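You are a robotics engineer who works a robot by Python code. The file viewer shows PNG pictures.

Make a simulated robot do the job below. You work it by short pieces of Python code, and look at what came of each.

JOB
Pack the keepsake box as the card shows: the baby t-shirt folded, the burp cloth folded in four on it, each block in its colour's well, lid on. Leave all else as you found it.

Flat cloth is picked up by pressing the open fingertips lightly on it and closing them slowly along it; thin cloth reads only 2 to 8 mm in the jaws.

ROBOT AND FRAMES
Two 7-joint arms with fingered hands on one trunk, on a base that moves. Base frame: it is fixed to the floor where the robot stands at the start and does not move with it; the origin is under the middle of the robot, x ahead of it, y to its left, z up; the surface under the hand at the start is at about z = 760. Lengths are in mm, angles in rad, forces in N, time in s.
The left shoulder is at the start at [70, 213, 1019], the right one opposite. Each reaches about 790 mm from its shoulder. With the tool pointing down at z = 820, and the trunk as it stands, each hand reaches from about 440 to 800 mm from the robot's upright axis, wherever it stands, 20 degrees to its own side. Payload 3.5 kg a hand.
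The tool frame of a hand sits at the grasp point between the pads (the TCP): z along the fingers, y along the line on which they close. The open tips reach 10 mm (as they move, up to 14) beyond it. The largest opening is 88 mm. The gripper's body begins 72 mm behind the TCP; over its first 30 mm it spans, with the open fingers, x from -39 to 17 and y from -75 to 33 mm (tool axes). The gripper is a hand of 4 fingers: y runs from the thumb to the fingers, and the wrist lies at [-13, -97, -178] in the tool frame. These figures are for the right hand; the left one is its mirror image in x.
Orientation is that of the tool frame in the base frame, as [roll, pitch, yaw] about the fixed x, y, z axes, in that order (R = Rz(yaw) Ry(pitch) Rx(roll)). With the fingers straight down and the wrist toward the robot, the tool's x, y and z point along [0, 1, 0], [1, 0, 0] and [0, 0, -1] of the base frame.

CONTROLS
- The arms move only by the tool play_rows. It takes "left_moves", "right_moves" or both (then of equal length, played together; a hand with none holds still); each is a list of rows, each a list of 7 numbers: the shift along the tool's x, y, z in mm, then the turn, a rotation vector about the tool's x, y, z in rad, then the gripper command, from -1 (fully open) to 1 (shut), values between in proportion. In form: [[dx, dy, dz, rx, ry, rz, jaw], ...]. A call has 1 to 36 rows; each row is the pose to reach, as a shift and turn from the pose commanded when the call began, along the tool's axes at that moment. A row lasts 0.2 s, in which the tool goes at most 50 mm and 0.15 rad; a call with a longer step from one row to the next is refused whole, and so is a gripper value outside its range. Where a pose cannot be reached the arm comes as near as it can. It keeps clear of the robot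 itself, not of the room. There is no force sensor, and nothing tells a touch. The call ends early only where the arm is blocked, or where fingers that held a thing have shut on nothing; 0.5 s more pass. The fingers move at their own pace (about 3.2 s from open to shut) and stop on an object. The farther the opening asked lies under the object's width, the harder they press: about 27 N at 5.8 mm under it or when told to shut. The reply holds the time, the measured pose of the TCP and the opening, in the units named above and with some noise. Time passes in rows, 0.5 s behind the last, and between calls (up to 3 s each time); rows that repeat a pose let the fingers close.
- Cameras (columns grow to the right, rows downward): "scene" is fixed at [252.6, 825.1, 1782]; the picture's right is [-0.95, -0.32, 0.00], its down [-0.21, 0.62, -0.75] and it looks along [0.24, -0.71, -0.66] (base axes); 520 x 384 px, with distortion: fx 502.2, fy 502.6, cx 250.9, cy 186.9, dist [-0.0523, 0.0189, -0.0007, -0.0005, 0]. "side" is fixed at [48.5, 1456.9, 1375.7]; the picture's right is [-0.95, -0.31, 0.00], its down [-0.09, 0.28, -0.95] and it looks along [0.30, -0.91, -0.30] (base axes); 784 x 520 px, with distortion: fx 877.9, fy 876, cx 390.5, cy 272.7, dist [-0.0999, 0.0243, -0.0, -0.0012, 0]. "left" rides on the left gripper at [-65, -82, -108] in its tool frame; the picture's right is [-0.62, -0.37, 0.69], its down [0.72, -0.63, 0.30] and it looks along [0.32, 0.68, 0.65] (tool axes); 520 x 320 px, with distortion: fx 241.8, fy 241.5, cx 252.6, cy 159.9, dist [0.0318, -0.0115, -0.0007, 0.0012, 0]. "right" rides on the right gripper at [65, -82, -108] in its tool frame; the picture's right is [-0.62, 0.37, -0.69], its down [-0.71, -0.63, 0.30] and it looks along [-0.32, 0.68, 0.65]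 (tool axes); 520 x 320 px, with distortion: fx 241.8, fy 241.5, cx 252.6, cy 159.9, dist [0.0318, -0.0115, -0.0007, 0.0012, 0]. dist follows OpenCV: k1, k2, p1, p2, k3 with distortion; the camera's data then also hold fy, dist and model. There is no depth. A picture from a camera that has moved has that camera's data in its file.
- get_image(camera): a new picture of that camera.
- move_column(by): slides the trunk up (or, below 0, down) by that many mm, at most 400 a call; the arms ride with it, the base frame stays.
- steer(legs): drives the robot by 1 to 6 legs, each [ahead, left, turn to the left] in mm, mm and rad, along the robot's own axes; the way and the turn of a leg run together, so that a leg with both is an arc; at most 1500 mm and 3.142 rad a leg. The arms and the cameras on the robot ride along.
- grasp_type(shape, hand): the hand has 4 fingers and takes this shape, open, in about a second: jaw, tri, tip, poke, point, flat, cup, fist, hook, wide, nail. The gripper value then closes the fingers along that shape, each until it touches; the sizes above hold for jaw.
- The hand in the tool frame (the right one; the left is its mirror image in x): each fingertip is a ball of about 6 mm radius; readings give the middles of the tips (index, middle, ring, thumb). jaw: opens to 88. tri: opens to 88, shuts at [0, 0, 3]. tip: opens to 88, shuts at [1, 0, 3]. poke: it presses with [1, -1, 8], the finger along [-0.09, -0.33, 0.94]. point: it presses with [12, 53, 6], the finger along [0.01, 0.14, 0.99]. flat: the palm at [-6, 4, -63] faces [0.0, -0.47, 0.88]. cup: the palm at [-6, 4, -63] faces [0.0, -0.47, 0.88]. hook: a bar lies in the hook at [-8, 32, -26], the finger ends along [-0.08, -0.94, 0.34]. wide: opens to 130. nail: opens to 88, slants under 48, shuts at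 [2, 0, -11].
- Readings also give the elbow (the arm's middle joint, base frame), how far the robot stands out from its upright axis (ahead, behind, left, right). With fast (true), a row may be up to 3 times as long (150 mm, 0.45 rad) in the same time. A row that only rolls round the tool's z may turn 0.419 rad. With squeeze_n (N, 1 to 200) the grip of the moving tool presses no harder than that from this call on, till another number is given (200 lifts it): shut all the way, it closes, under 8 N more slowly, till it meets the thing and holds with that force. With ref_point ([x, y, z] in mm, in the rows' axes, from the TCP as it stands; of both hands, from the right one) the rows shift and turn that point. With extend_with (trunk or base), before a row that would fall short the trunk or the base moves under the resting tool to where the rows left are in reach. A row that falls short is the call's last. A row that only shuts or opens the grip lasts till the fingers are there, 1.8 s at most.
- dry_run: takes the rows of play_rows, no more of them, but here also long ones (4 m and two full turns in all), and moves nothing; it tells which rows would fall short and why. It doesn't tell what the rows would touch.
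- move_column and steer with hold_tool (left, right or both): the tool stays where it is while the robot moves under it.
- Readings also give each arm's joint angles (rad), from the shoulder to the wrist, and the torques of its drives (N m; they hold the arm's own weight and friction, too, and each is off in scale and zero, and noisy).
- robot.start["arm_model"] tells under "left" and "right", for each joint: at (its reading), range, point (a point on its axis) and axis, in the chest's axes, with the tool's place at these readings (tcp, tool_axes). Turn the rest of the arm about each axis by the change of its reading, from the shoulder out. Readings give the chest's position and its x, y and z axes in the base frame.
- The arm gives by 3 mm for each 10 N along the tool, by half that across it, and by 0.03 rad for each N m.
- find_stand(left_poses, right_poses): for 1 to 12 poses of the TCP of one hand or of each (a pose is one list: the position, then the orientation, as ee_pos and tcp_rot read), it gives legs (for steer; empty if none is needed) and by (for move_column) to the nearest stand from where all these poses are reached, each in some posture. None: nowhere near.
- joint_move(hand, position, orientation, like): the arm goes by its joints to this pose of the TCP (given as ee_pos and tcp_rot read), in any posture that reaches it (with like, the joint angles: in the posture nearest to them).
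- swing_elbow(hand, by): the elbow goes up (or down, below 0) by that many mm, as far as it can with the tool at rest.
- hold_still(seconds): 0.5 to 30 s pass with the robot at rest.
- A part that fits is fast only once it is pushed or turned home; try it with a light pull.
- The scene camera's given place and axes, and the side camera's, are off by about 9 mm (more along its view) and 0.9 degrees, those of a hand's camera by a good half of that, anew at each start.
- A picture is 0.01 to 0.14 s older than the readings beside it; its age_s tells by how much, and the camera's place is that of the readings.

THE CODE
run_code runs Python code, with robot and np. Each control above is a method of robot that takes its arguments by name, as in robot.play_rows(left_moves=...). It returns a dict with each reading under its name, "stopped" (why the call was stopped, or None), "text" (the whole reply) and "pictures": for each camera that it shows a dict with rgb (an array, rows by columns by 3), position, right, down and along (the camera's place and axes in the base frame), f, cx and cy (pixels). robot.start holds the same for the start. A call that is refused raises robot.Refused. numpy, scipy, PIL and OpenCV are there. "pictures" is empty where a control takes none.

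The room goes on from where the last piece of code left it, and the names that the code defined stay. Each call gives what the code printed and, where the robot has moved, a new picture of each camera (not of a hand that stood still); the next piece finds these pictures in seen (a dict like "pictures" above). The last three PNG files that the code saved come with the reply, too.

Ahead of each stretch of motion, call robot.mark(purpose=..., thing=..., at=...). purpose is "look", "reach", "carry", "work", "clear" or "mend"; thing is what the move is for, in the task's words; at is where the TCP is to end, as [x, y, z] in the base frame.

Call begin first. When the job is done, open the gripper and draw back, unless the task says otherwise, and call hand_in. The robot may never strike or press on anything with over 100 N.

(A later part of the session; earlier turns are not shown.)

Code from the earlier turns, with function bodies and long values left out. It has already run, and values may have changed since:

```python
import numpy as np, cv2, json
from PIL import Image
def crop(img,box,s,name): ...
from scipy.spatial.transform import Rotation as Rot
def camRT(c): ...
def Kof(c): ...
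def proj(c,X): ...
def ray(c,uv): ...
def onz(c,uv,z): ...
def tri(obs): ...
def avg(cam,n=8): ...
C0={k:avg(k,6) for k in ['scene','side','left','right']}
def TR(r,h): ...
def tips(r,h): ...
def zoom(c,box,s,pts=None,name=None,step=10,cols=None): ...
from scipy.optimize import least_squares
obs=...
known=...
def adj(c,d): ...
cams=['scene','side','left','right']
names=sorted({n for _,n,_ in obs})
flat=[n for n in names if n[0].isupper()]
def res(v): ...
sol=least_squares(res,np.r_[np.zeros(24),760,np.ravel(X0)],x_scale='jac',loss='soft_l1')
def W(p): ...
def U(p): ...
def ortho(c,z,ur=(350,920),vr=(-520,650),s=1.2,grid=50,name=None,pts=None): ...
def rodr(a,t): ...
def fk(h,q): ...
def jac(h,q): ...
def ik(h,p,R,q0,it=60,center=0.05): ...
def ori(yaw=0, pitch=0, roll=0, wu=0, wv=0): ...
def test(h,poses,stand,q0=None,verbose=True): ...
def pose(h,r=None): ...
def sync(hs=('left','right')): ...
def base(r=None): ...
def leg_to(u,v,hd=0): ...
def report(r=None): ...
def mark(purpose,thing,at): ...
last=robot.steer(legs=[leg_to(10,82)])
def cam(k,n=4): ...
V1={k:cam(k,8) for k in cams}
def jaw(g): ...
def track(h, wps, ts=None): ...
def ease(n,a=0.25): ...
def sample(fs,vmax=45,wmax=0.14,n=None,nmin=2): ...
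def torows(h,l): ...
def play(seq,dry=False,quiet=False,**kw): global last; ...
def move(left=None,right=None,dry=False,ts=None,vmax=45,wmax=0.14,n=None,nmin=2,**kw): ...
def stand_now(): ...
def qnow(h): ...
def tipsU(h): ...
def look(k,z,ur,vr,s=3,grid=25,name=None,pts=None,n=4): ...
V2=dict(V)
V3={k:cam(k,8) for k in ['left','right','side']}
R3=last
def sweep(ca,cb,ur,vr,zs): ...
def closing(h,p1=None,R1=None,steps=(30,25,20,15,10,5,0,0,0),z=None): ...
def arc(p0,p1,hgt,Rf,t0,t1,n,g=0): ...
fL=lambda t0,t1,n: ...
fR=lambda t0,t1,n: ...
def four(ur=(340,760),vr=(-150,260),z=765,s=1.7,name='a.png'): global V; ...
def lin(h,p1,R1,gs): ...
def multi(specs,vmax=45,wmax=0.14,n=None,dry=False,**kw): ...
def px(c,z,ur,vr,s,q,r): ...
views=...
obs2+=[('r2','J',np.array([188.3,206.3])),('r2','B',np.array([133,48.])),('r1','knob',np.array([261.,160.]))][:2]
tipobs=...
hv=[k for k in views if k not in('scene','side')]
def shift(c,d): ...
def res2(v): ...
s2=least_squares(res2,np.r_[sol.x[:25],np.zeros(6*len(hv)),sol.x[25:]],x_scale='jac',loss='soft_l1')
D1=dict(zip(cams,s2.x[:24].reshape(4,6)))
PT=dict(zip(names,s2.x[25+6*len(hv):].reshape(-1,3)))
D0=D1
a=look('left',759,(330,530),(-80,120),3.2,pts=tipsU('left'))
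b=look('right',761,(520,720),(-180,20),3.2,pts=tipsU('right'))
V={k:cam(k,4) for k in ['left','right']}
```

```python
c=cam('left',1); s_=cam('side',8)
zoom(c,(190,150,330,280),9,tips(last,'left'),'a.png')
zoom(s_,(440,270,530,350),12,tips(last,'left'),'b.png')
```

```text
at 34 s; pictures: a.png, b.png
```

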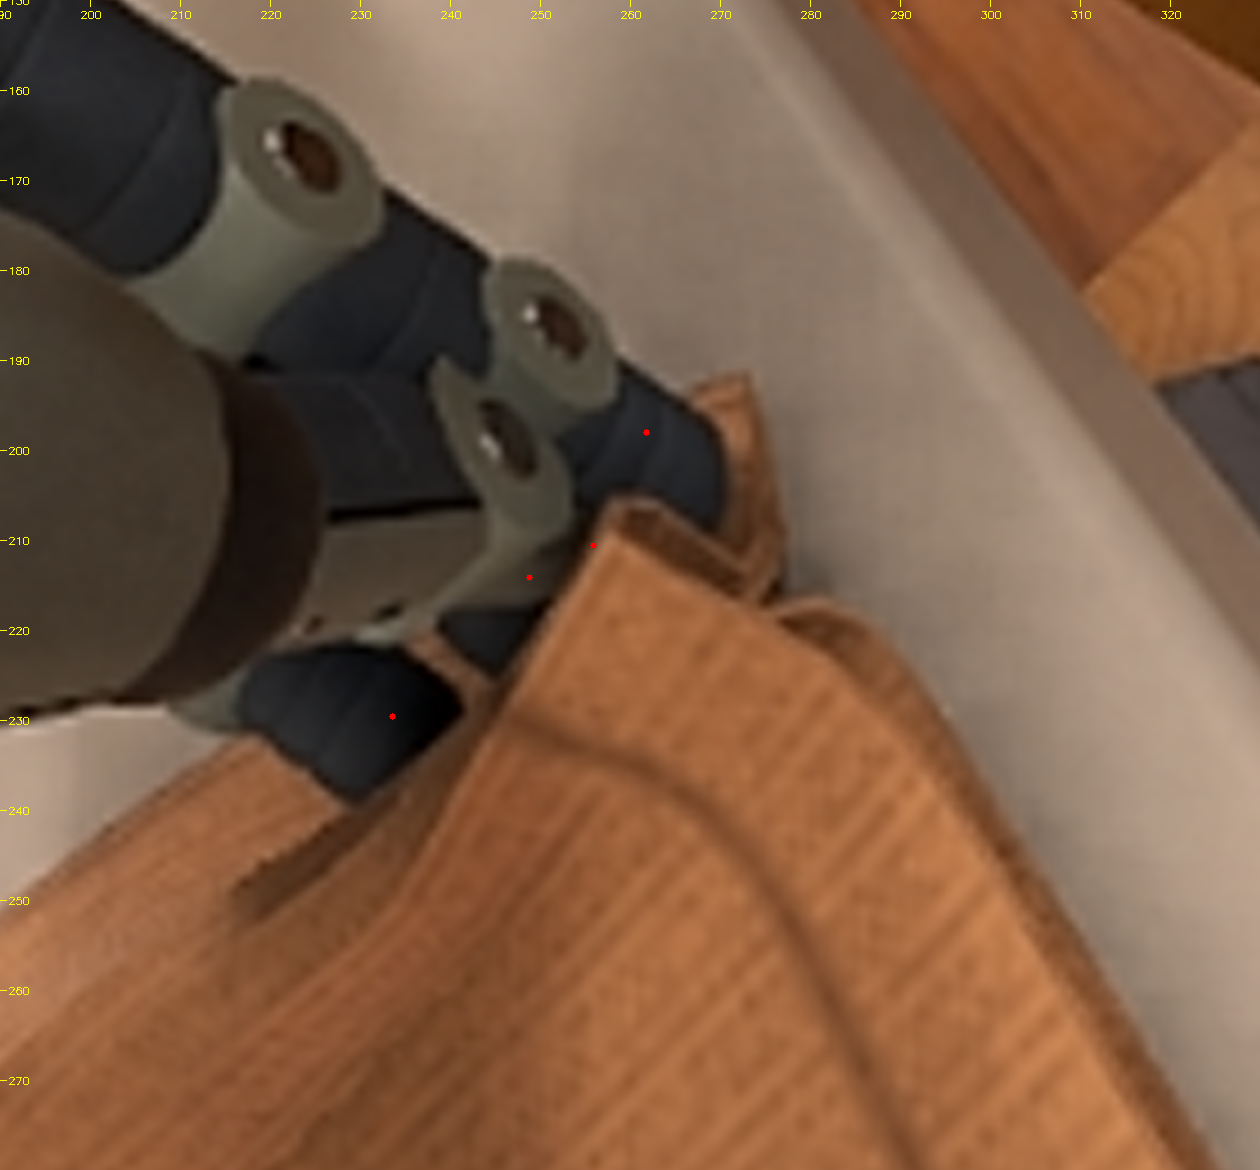

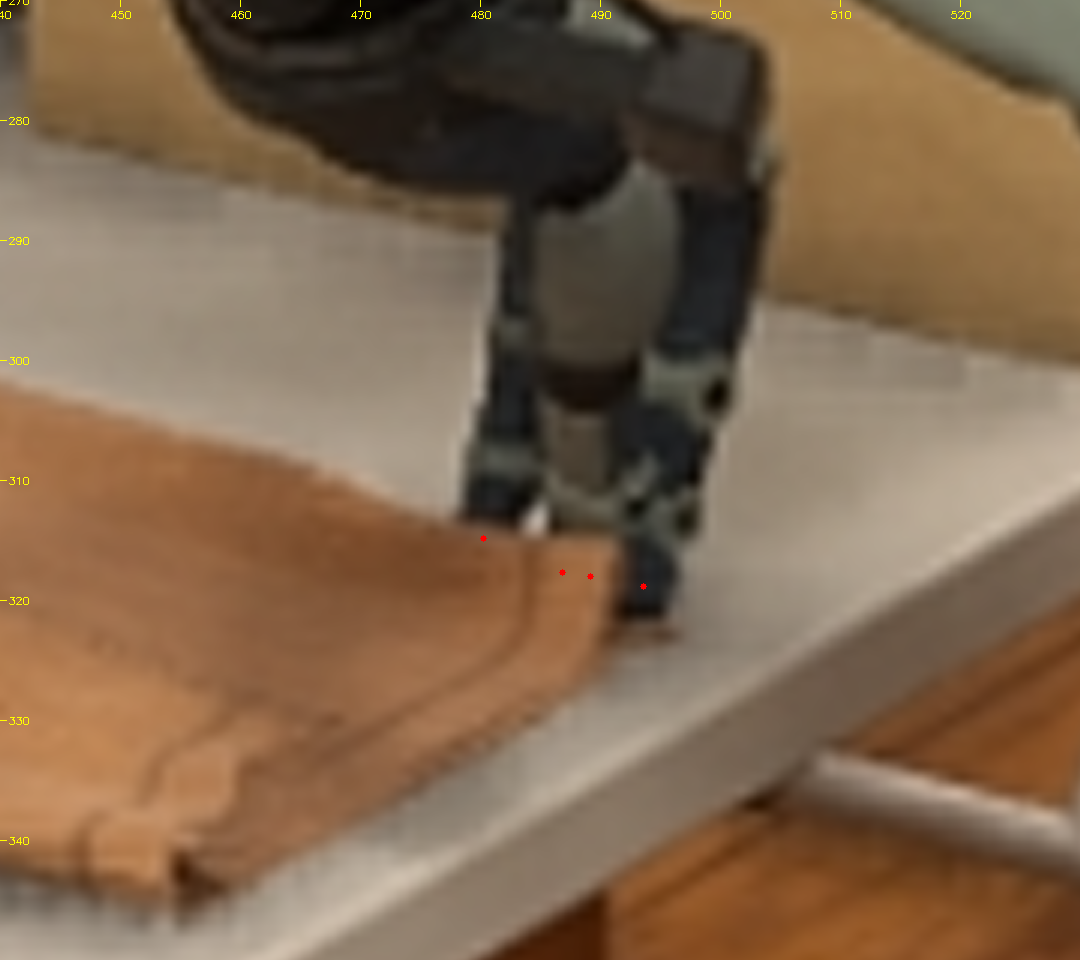

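```python
mark('mend','baby t-shirt',(386,-16,790))
play({'left':[((386,-17,775),ori(-90,pitch=3),0),((386,-17,786),ori(-90,pitch=4),13),((386,-16,790),ori(-90,pitch=5),26),((386,-16,790),ori(-90,pitch=5),28),((386,-16,790),ori(-90,pitch=5),28)]})
a=look('left',762,(330,480),(-80,70),4.5,pts=tipsU('left'))
Image.fromarray(np.hstack([a[:675],zoom(V['left'],(200,140,350,290),4.5)])).save('a.png')
zoom(cam('side',8),(440,270,530,350),12,tips(last,'left'),'b.png')
```

```text
rows 5
t 36.1 stopped None base [12.572 81.781 -0.001] chest z 1018.2
left [384.9 -14.7 790.8] meas-cmd [-1.1  1.3  0.8] rot 0.007 gap 28.5 
   q [ 2.03  0.2   0.96  1.95  0.21 -0.11 -1.33] tau [12.48, 0.1, 5.29, -1.5, -1.11, 0.13, -0.01] 
   tips [[-5.1, 19.3, 3.5], [9.1, 20.0, 2.8], [22.3, 20.9, 0.6], [-0.2, -21.0, 1.2]]
right [607.2 -73.3 768.1] meas-cmd [-0.3  1.2  2.6] rot 0.003 gap 2.5 
   q [ 1.92  0.54  0.75  1.31  0.27 -0.56 -1.56] tau [14.38, -1.89, 4.18, -1.92, -0.35, -0.02, 0.0] 
   tips [[5.3, 6.8, 2.6], [-9.2, 9.0, 3.4], [-22.6, 2.5, 0.6], [-1.3, 2.4, -0.3]]
at 36 s; pictures: scene, left, side, a.png, b.png
```

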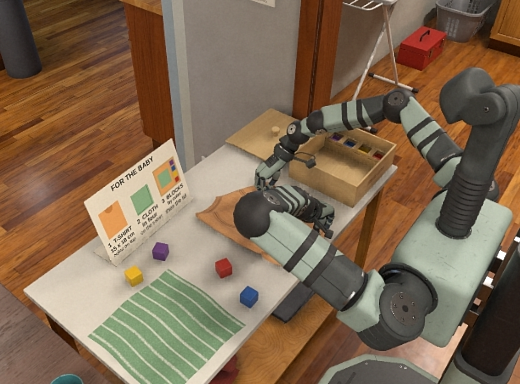

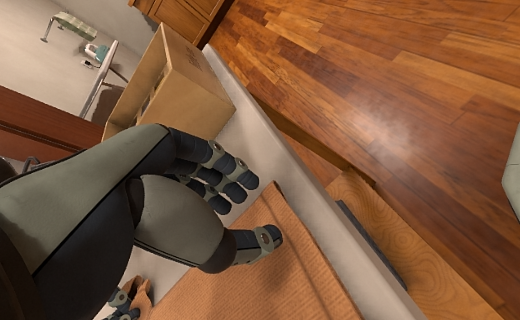

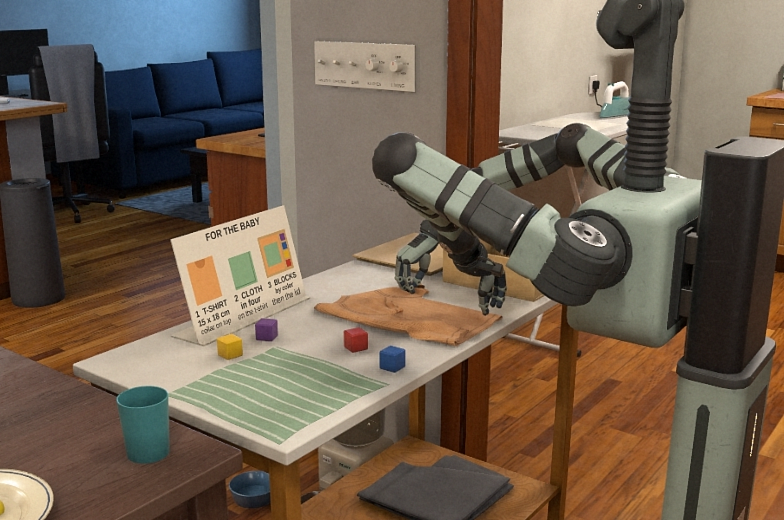

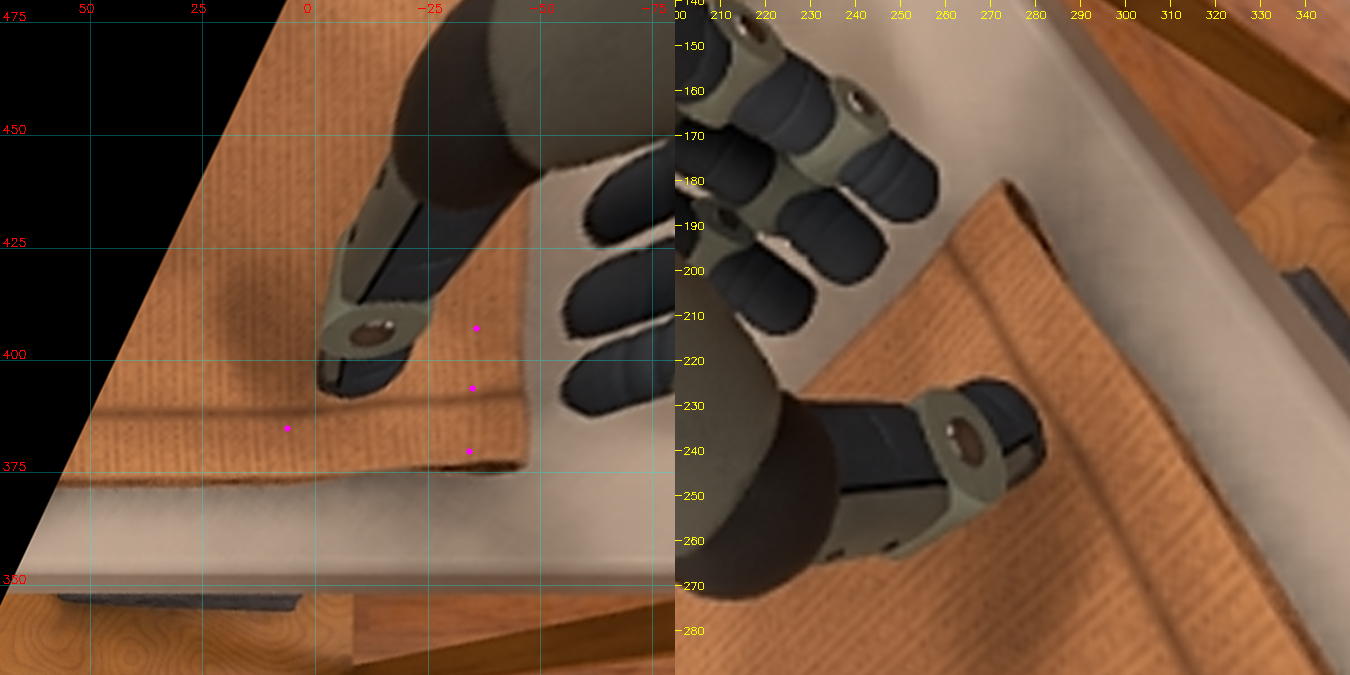

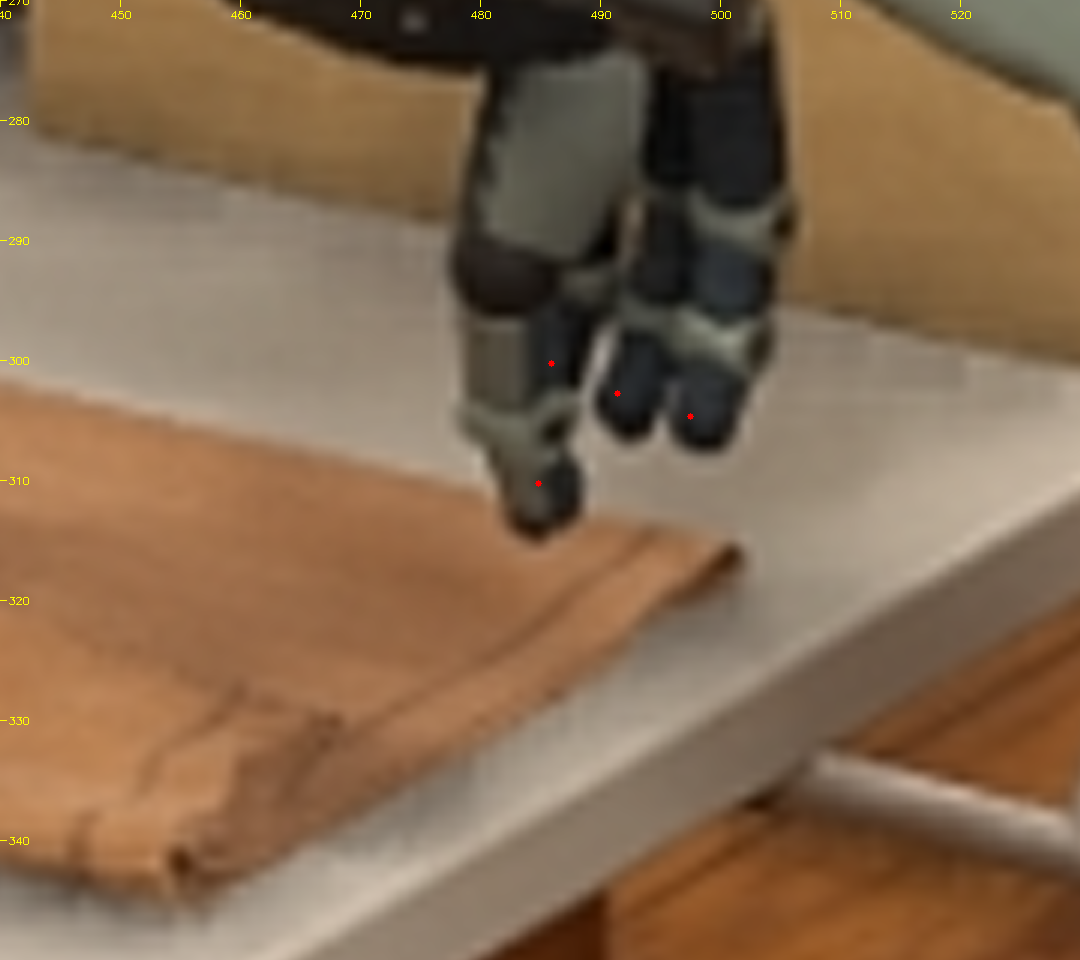

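```python
move([((390,-22.5,778),ori(-90,pitch=5),28),((390,-22.5,766),ori(-90,pitch=5),28)],n=4)
play({'left':closing('left',(390,-15,765.5),None,(28,23,18,13,8,0,0,0),z=766)})
c=cam('left',1)
zoom(c,(190,150,330,280),7,tips(last,'left'),'a.png')
```

```text
rows 4
t 37.2 stopped None base [12.572 81.781 -0.001] chest z 1018.3
left [388.8 -21.6 768.8] meas-cmd [-1.2  0.9  2.8] rot 0.006 gap 29.0 
   q [ 1.97  0.16  0.93  1.9   0.19 -0.08 -1.36] tau [12.21, -0.65, 4.39, -1.24, -0.53, 0.04, -0.03] 
   tips [[-5.1, 19.3, 3.5], [9.1, 20.0, 2.8], [22.3, 20.9, 0.6], [-0.2, -21.0, 1.2]]
right [607.1 -73.2 768.1] meas-cmd [-0.4  1.3  2.6] rot 0.003 gap 2.5 
   q [ 1.92  0.54  0.75  1.31  0.27 -0.56 -1.56] tau [14.03, -1.63, 4.25, -2.17, -0.49, -0.02, 0.02] 
   tips [[5.3, 6.8, 2.6], [-7.7, 8.9, 2.4], [-22.6, 2.5, 0.6], [-1.9, 3.2, -1.2]]
rows 8
t 39.2 stopped None base [12.572 81.781 -0.001] chest z 1018.3
left [388.8 -14.3 767. ] meas-cmd [-1.2  0.7  1.5] rot 0.006 gap 3.5 
   q [ 1.97  0.18  0.92  1.92  0.18 -0.08 -1.37] tau [12.76, -0.02, 4.19, -0.77, -0.59, 0.1, -0.07] 
   tips [[-7.0, 5.9, 3.3], [8.1, 6.9, 3.1], [23.0, 3.1, 0.6], [0.3, 1.9, -2.1]]
right [607.1 -73.4 768.1] meas-cmd [-0.4  1.1  2.6] rot 0.003 gap 2.5 
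   q [ 1.92  0.54  0.75  1.31  0.27 -0.56 -1.56] tau [14.24, -1.98, 4.15, -1.99, -0.41, -0.05, 0.05] 
   tips [[5.3, 6.8, 2.6], [-7.7, 8.9, 2.4], [-22.6, 2.5, 0.6], [-1.9, 3.2, -1.2]]
at 39 s; pictures: scene, left, side, a.png
```

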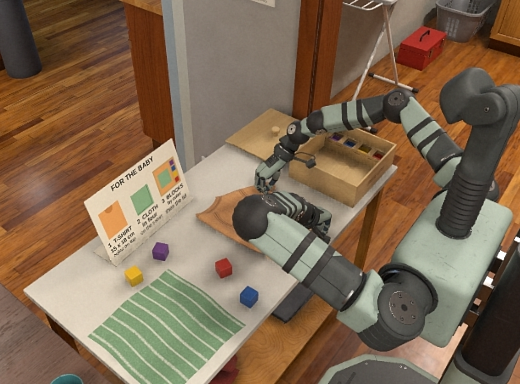

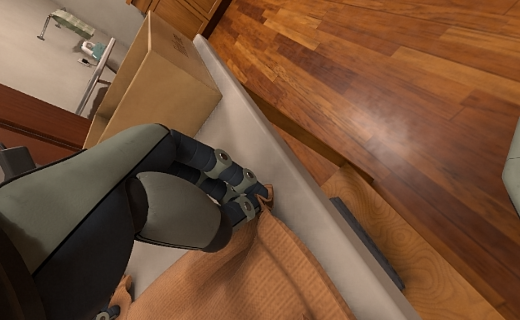

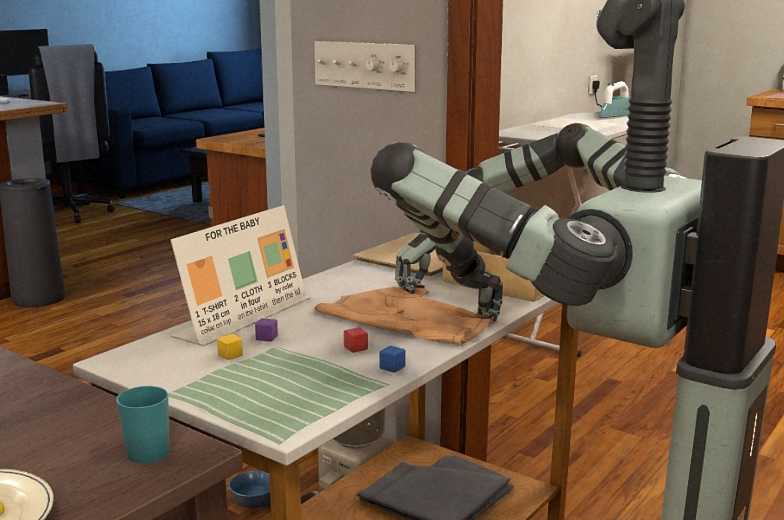

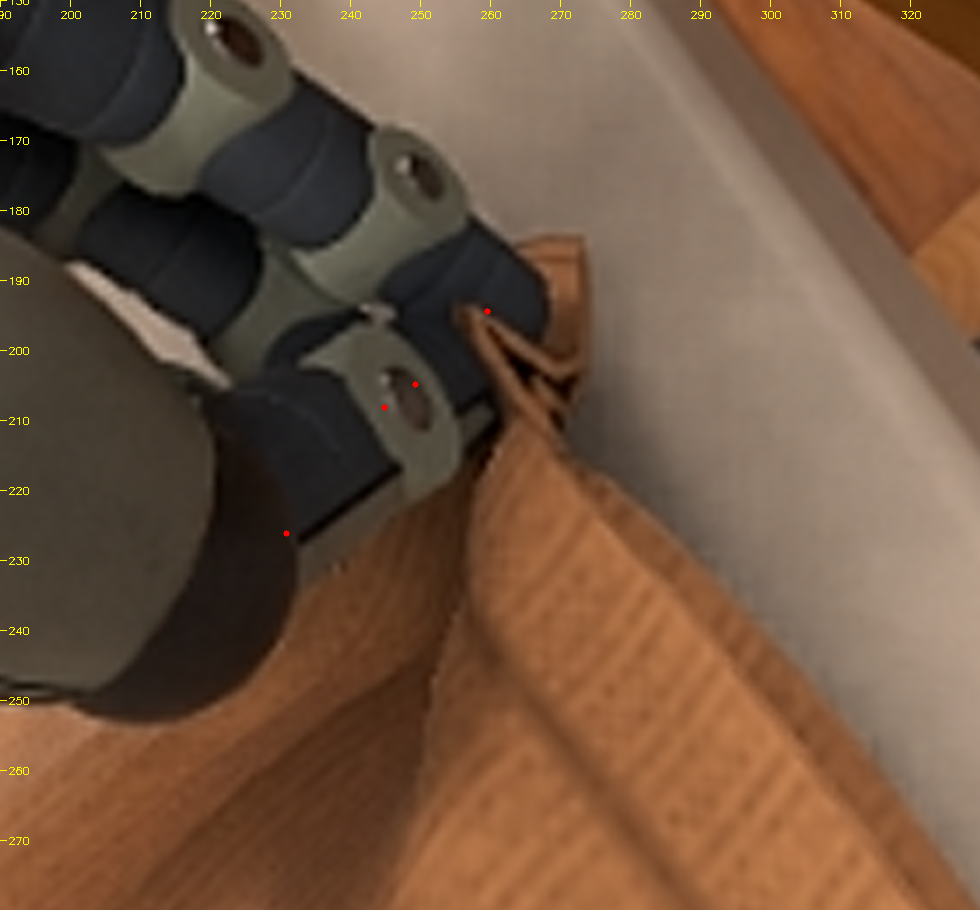

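```python
mark('work','baby t-shirt',(607,56,790))
sq={'left':arc((390,-15,765.5),(387,34,781),15,lambda t:ori(-90,pitch=5+33*t),0,1,13),
    'right':arc((607.5,-74.5,765.5),(606,56,790),44,lambda t:ori(65+17*t,pitch=1,wu=-25*t),0,1,13)}
r=play(sq,dry=True)
if 'every row' in r['text']:
    play(sq); four(); zoom(V['side'],(275,250,515,380),5.5,None,'b.png')
```

```text
every row is in reach
left fingertips at the last pose, as now bent (base frame): [[369.0, -96.0, 783.0], [386.0, -100.0, 783.0], [398.0, -99.0, 783.0], [378.0, -91.0, 784.0]]
right fingertips at the last pose, as now bent (base frame): [[589.0, -132.0, 784.0], [602.0, -136.0, 784.0], [613.0, -148.0, 791.0], [594.0, -137.0, 790.0]]
rows 13
t 43.6 stopped None base [12.572 81.781 -0.001] chest z 1018.5
left [386.2  34.8 781.7] meas-cmd [-0.8  0.8  0.7] rot 0.002 gap 0.0 
   q [ 1.67  0.64  0.84  2.02 -0.33 -0.22 -1.85] tau [12.36, -1.14, 5.49, 1.3, -1.46, -0.18, 0.02] 
   tips [[-6.0, 8.8, 5.3], [12.5, 5.0, 3.0], [23.1, -1.2, 0.0], [0.3, 4.3, -2.1]]
right [605.2  56.7 790.5] meas-cmd [-0.8  0.7  0.5] rot 0.005 gap 1.8 
   q [ 1.96 -0.14  0.57  0.92  0.47 -0.87 -1.52] tau [17.89, 1.54, 2.64, -4.39, -0.29, -0.03, 0.02] 
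   tips [[4.7, 6.8, 3.2], [-8.6, 9.5, 4.1], [-22.6, 2.5, 0.6], [-2.3, 3.1, -0.6]]
at 44 s; pictures: scene, right, left, side, a.png, b.png
```

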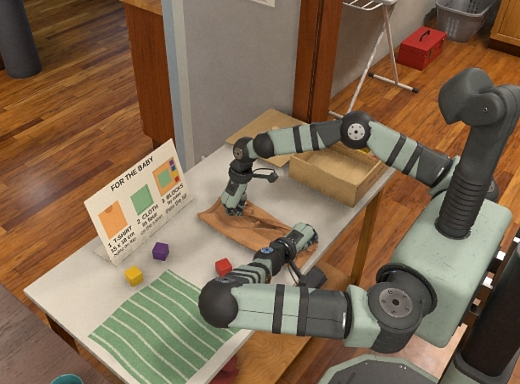

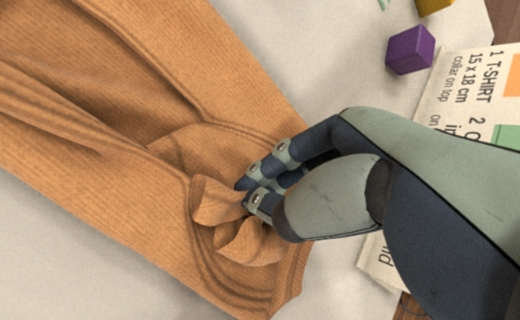

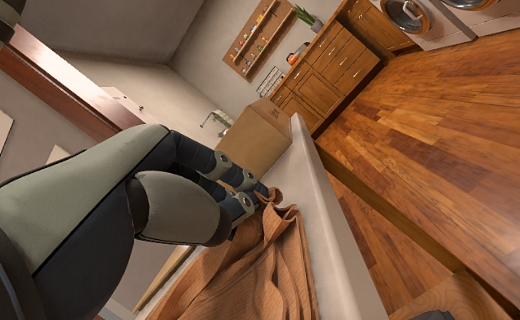

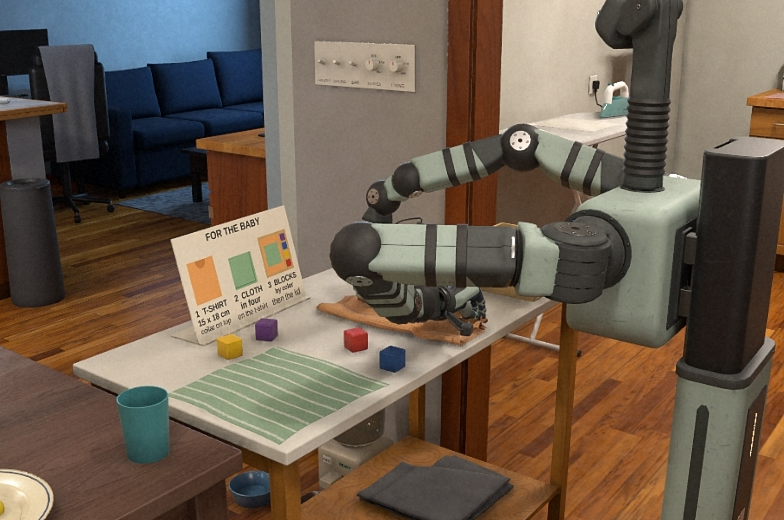

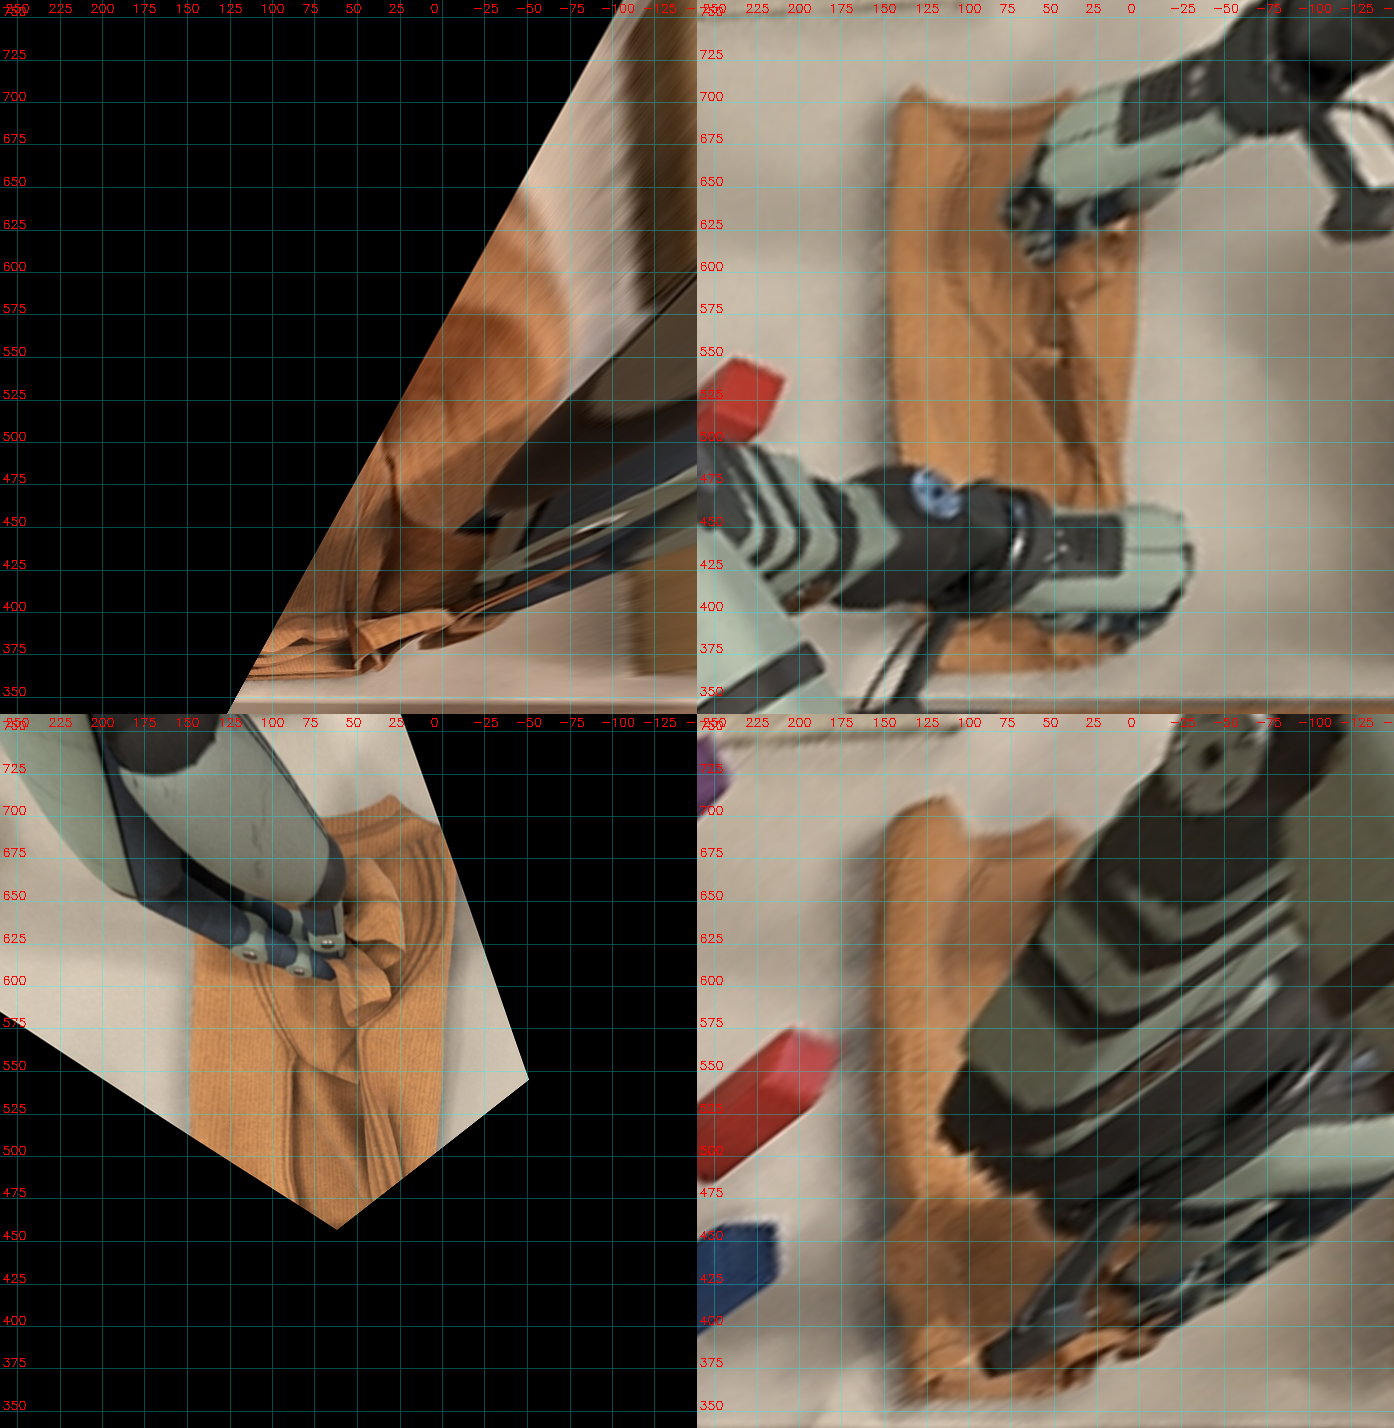

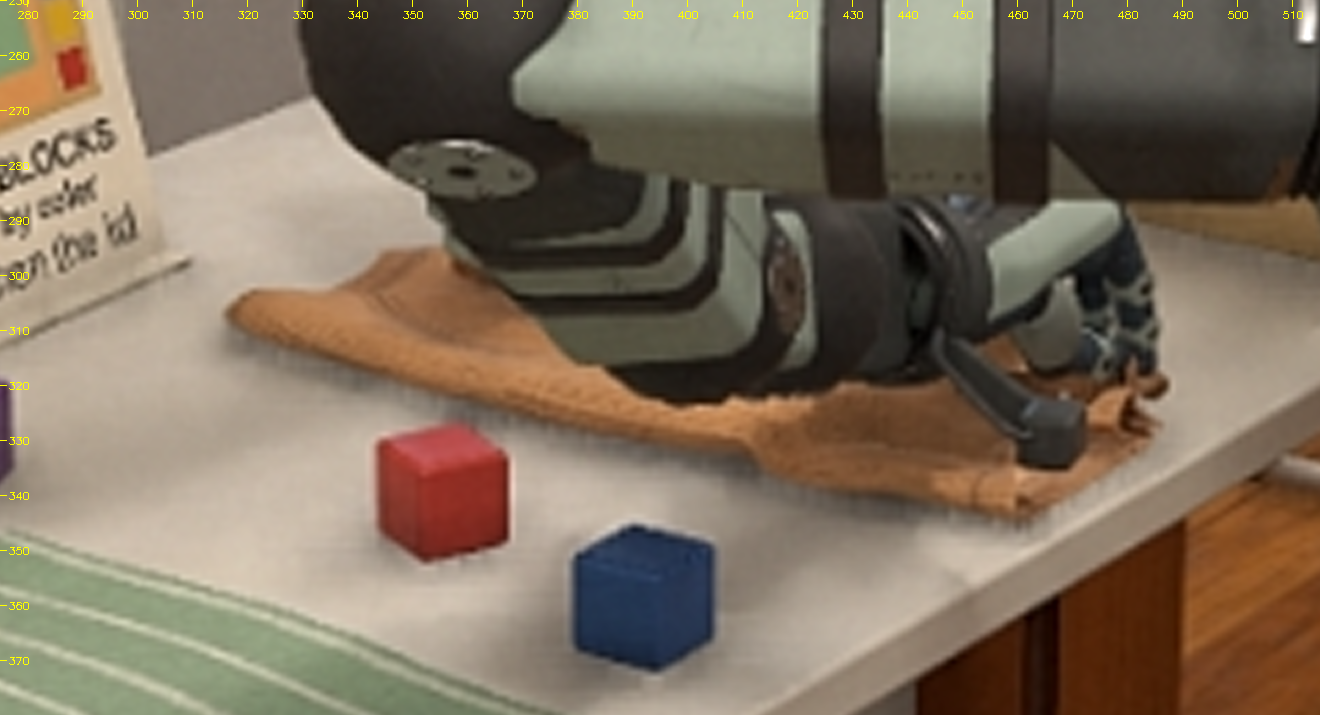

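```python
V['left']=cam('left',8)
pts=W([[370,v,758] for v in range(0,140,20)])
zoom(V['left'],(180,160,350,320),7.5,pts,'a.png')
zoom(cam('side',12),(440,295,505,350),18,pts,'b.png')
zoom(cam('scene',12),(250,205,335,275),14,pts,'c.png')
```

```text
at 44 s; pictures: a.png, b.png, c.png
```

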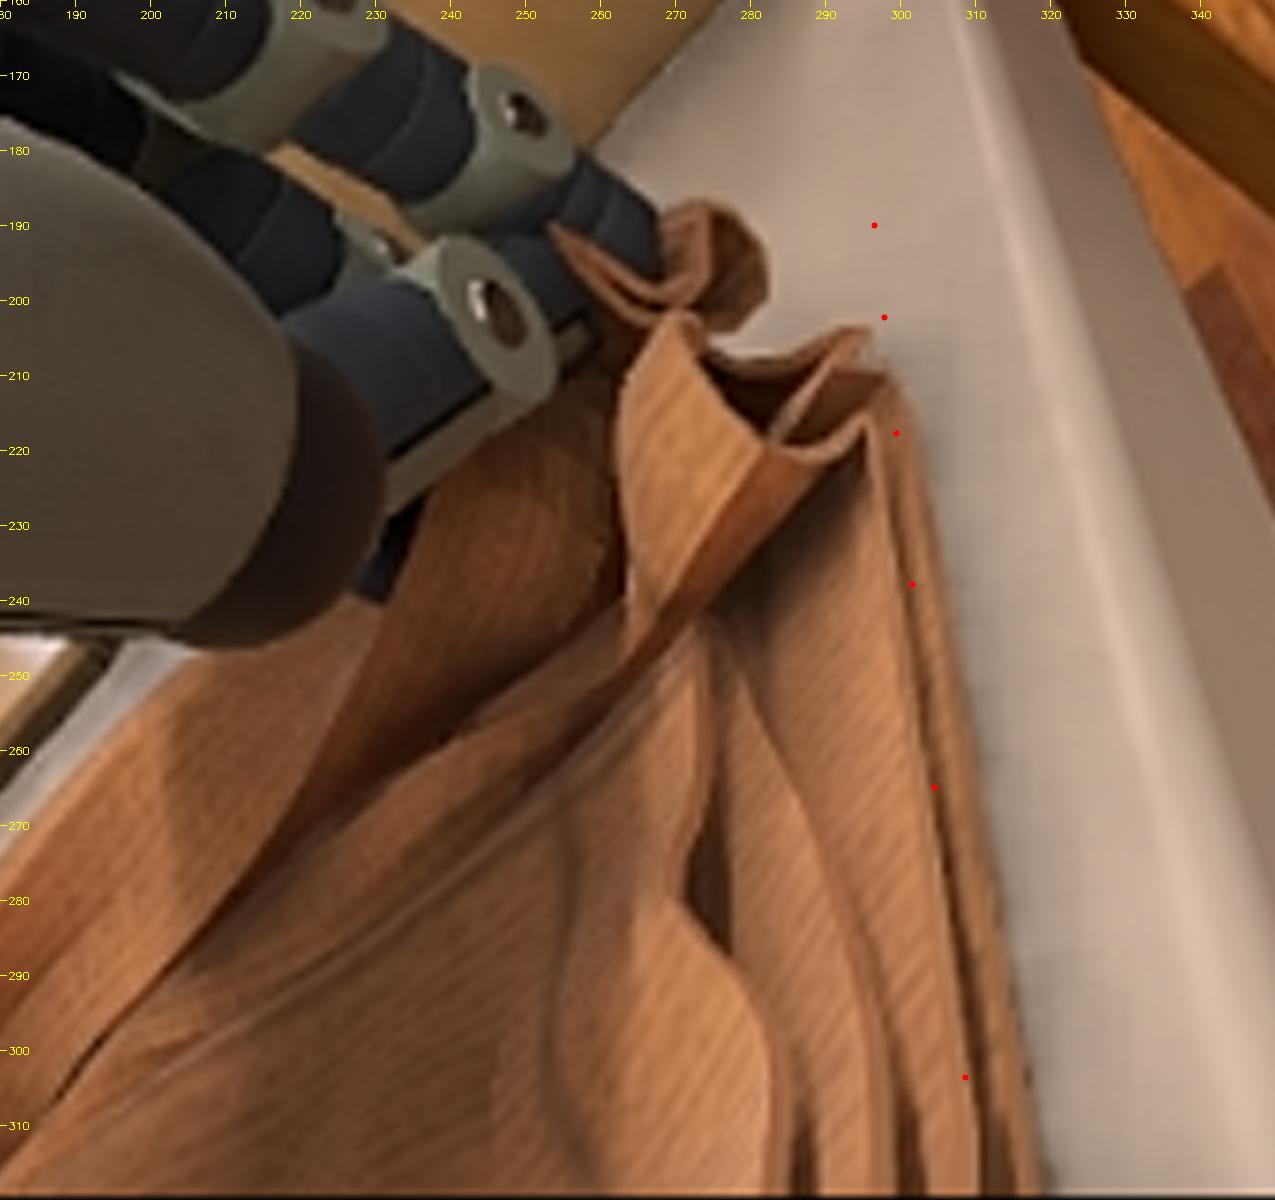

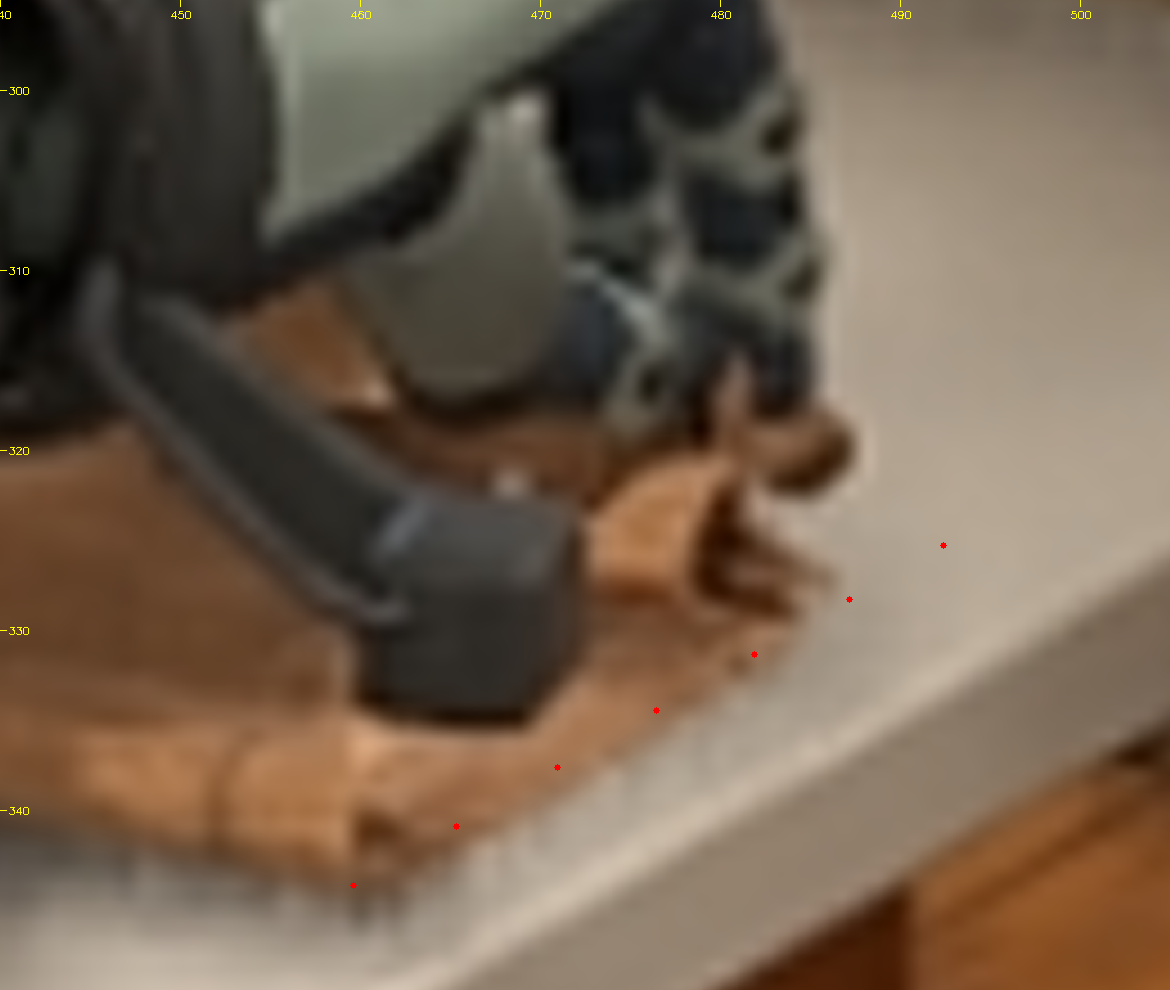

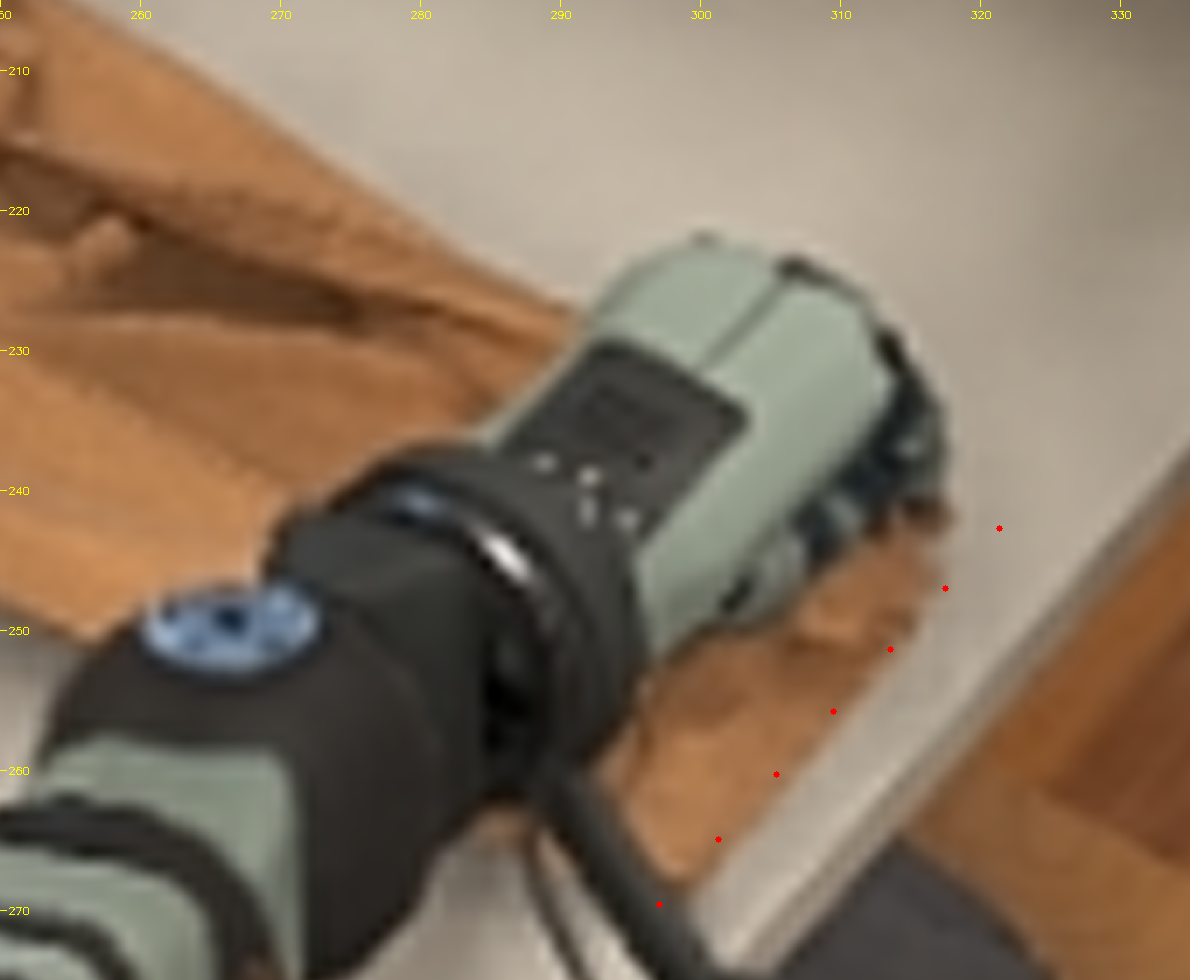

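```python
mark('mend','baby t-shirt',(385,20,781))
move([((386,15,800),ori(-90,pitch=36),0),((385,-12,797),ori(-90,pitch=36)),((385,4,794),ori(-90,pitch=42)),((385,20,781),ori(-90,pitch=42))],ts=[.25,.52,.75,1],n=11)
V['left']=cam('left',4)
zoom(V['left'],(180,160,350,320),6,pts,'a.png')
zoom(cam('side',8),(440,295,505,350),15,pts,'b.png')
ortho(cam('right'),763,(440,740),(-60,200),3,25,'c.png')
```

```text
rows 11
t 46.7 stopped None base [12.572 81.781 -0.001] chest z 1018.5
left [384.3  20.9 781.6] meas-cmd [-0.7  0.9  0.6] rot 0.005 gap 0.0 
   q [ 1.61  0.61  0.85  1.99 -0.41 -0.22 -1.87] tau [12.26, -0.98, 5.68, 0.94, -1.51, -0.18, 0.0] 
   tips [[-6.0, 8.8, 5.3], [12.1, 4.2, 3.0], [23.5, -1.8, 0.1], [0.3, 4.3, -2.1]]
right [605.2  56.8 790.5] meas-cmd [-0.8  0.8  0.5] rot 0.006 gap 1.8 
   q [ 1.96 -0.14  0.57  0.92  0.47 -0.87 -1.52] tau [17.73, 0.99, 2.75, -4.47, -0.27, 0.04, 0.01] 
   tips [[4.7, 6.8, 3.2], [-8.6, 9.5, 4.1], [-22.6, 2.5, 0.6], [-2.3, 3.1, -0.6]]
at 47 s; pictures: scene, left, side, a.png, b.png, c.png
```

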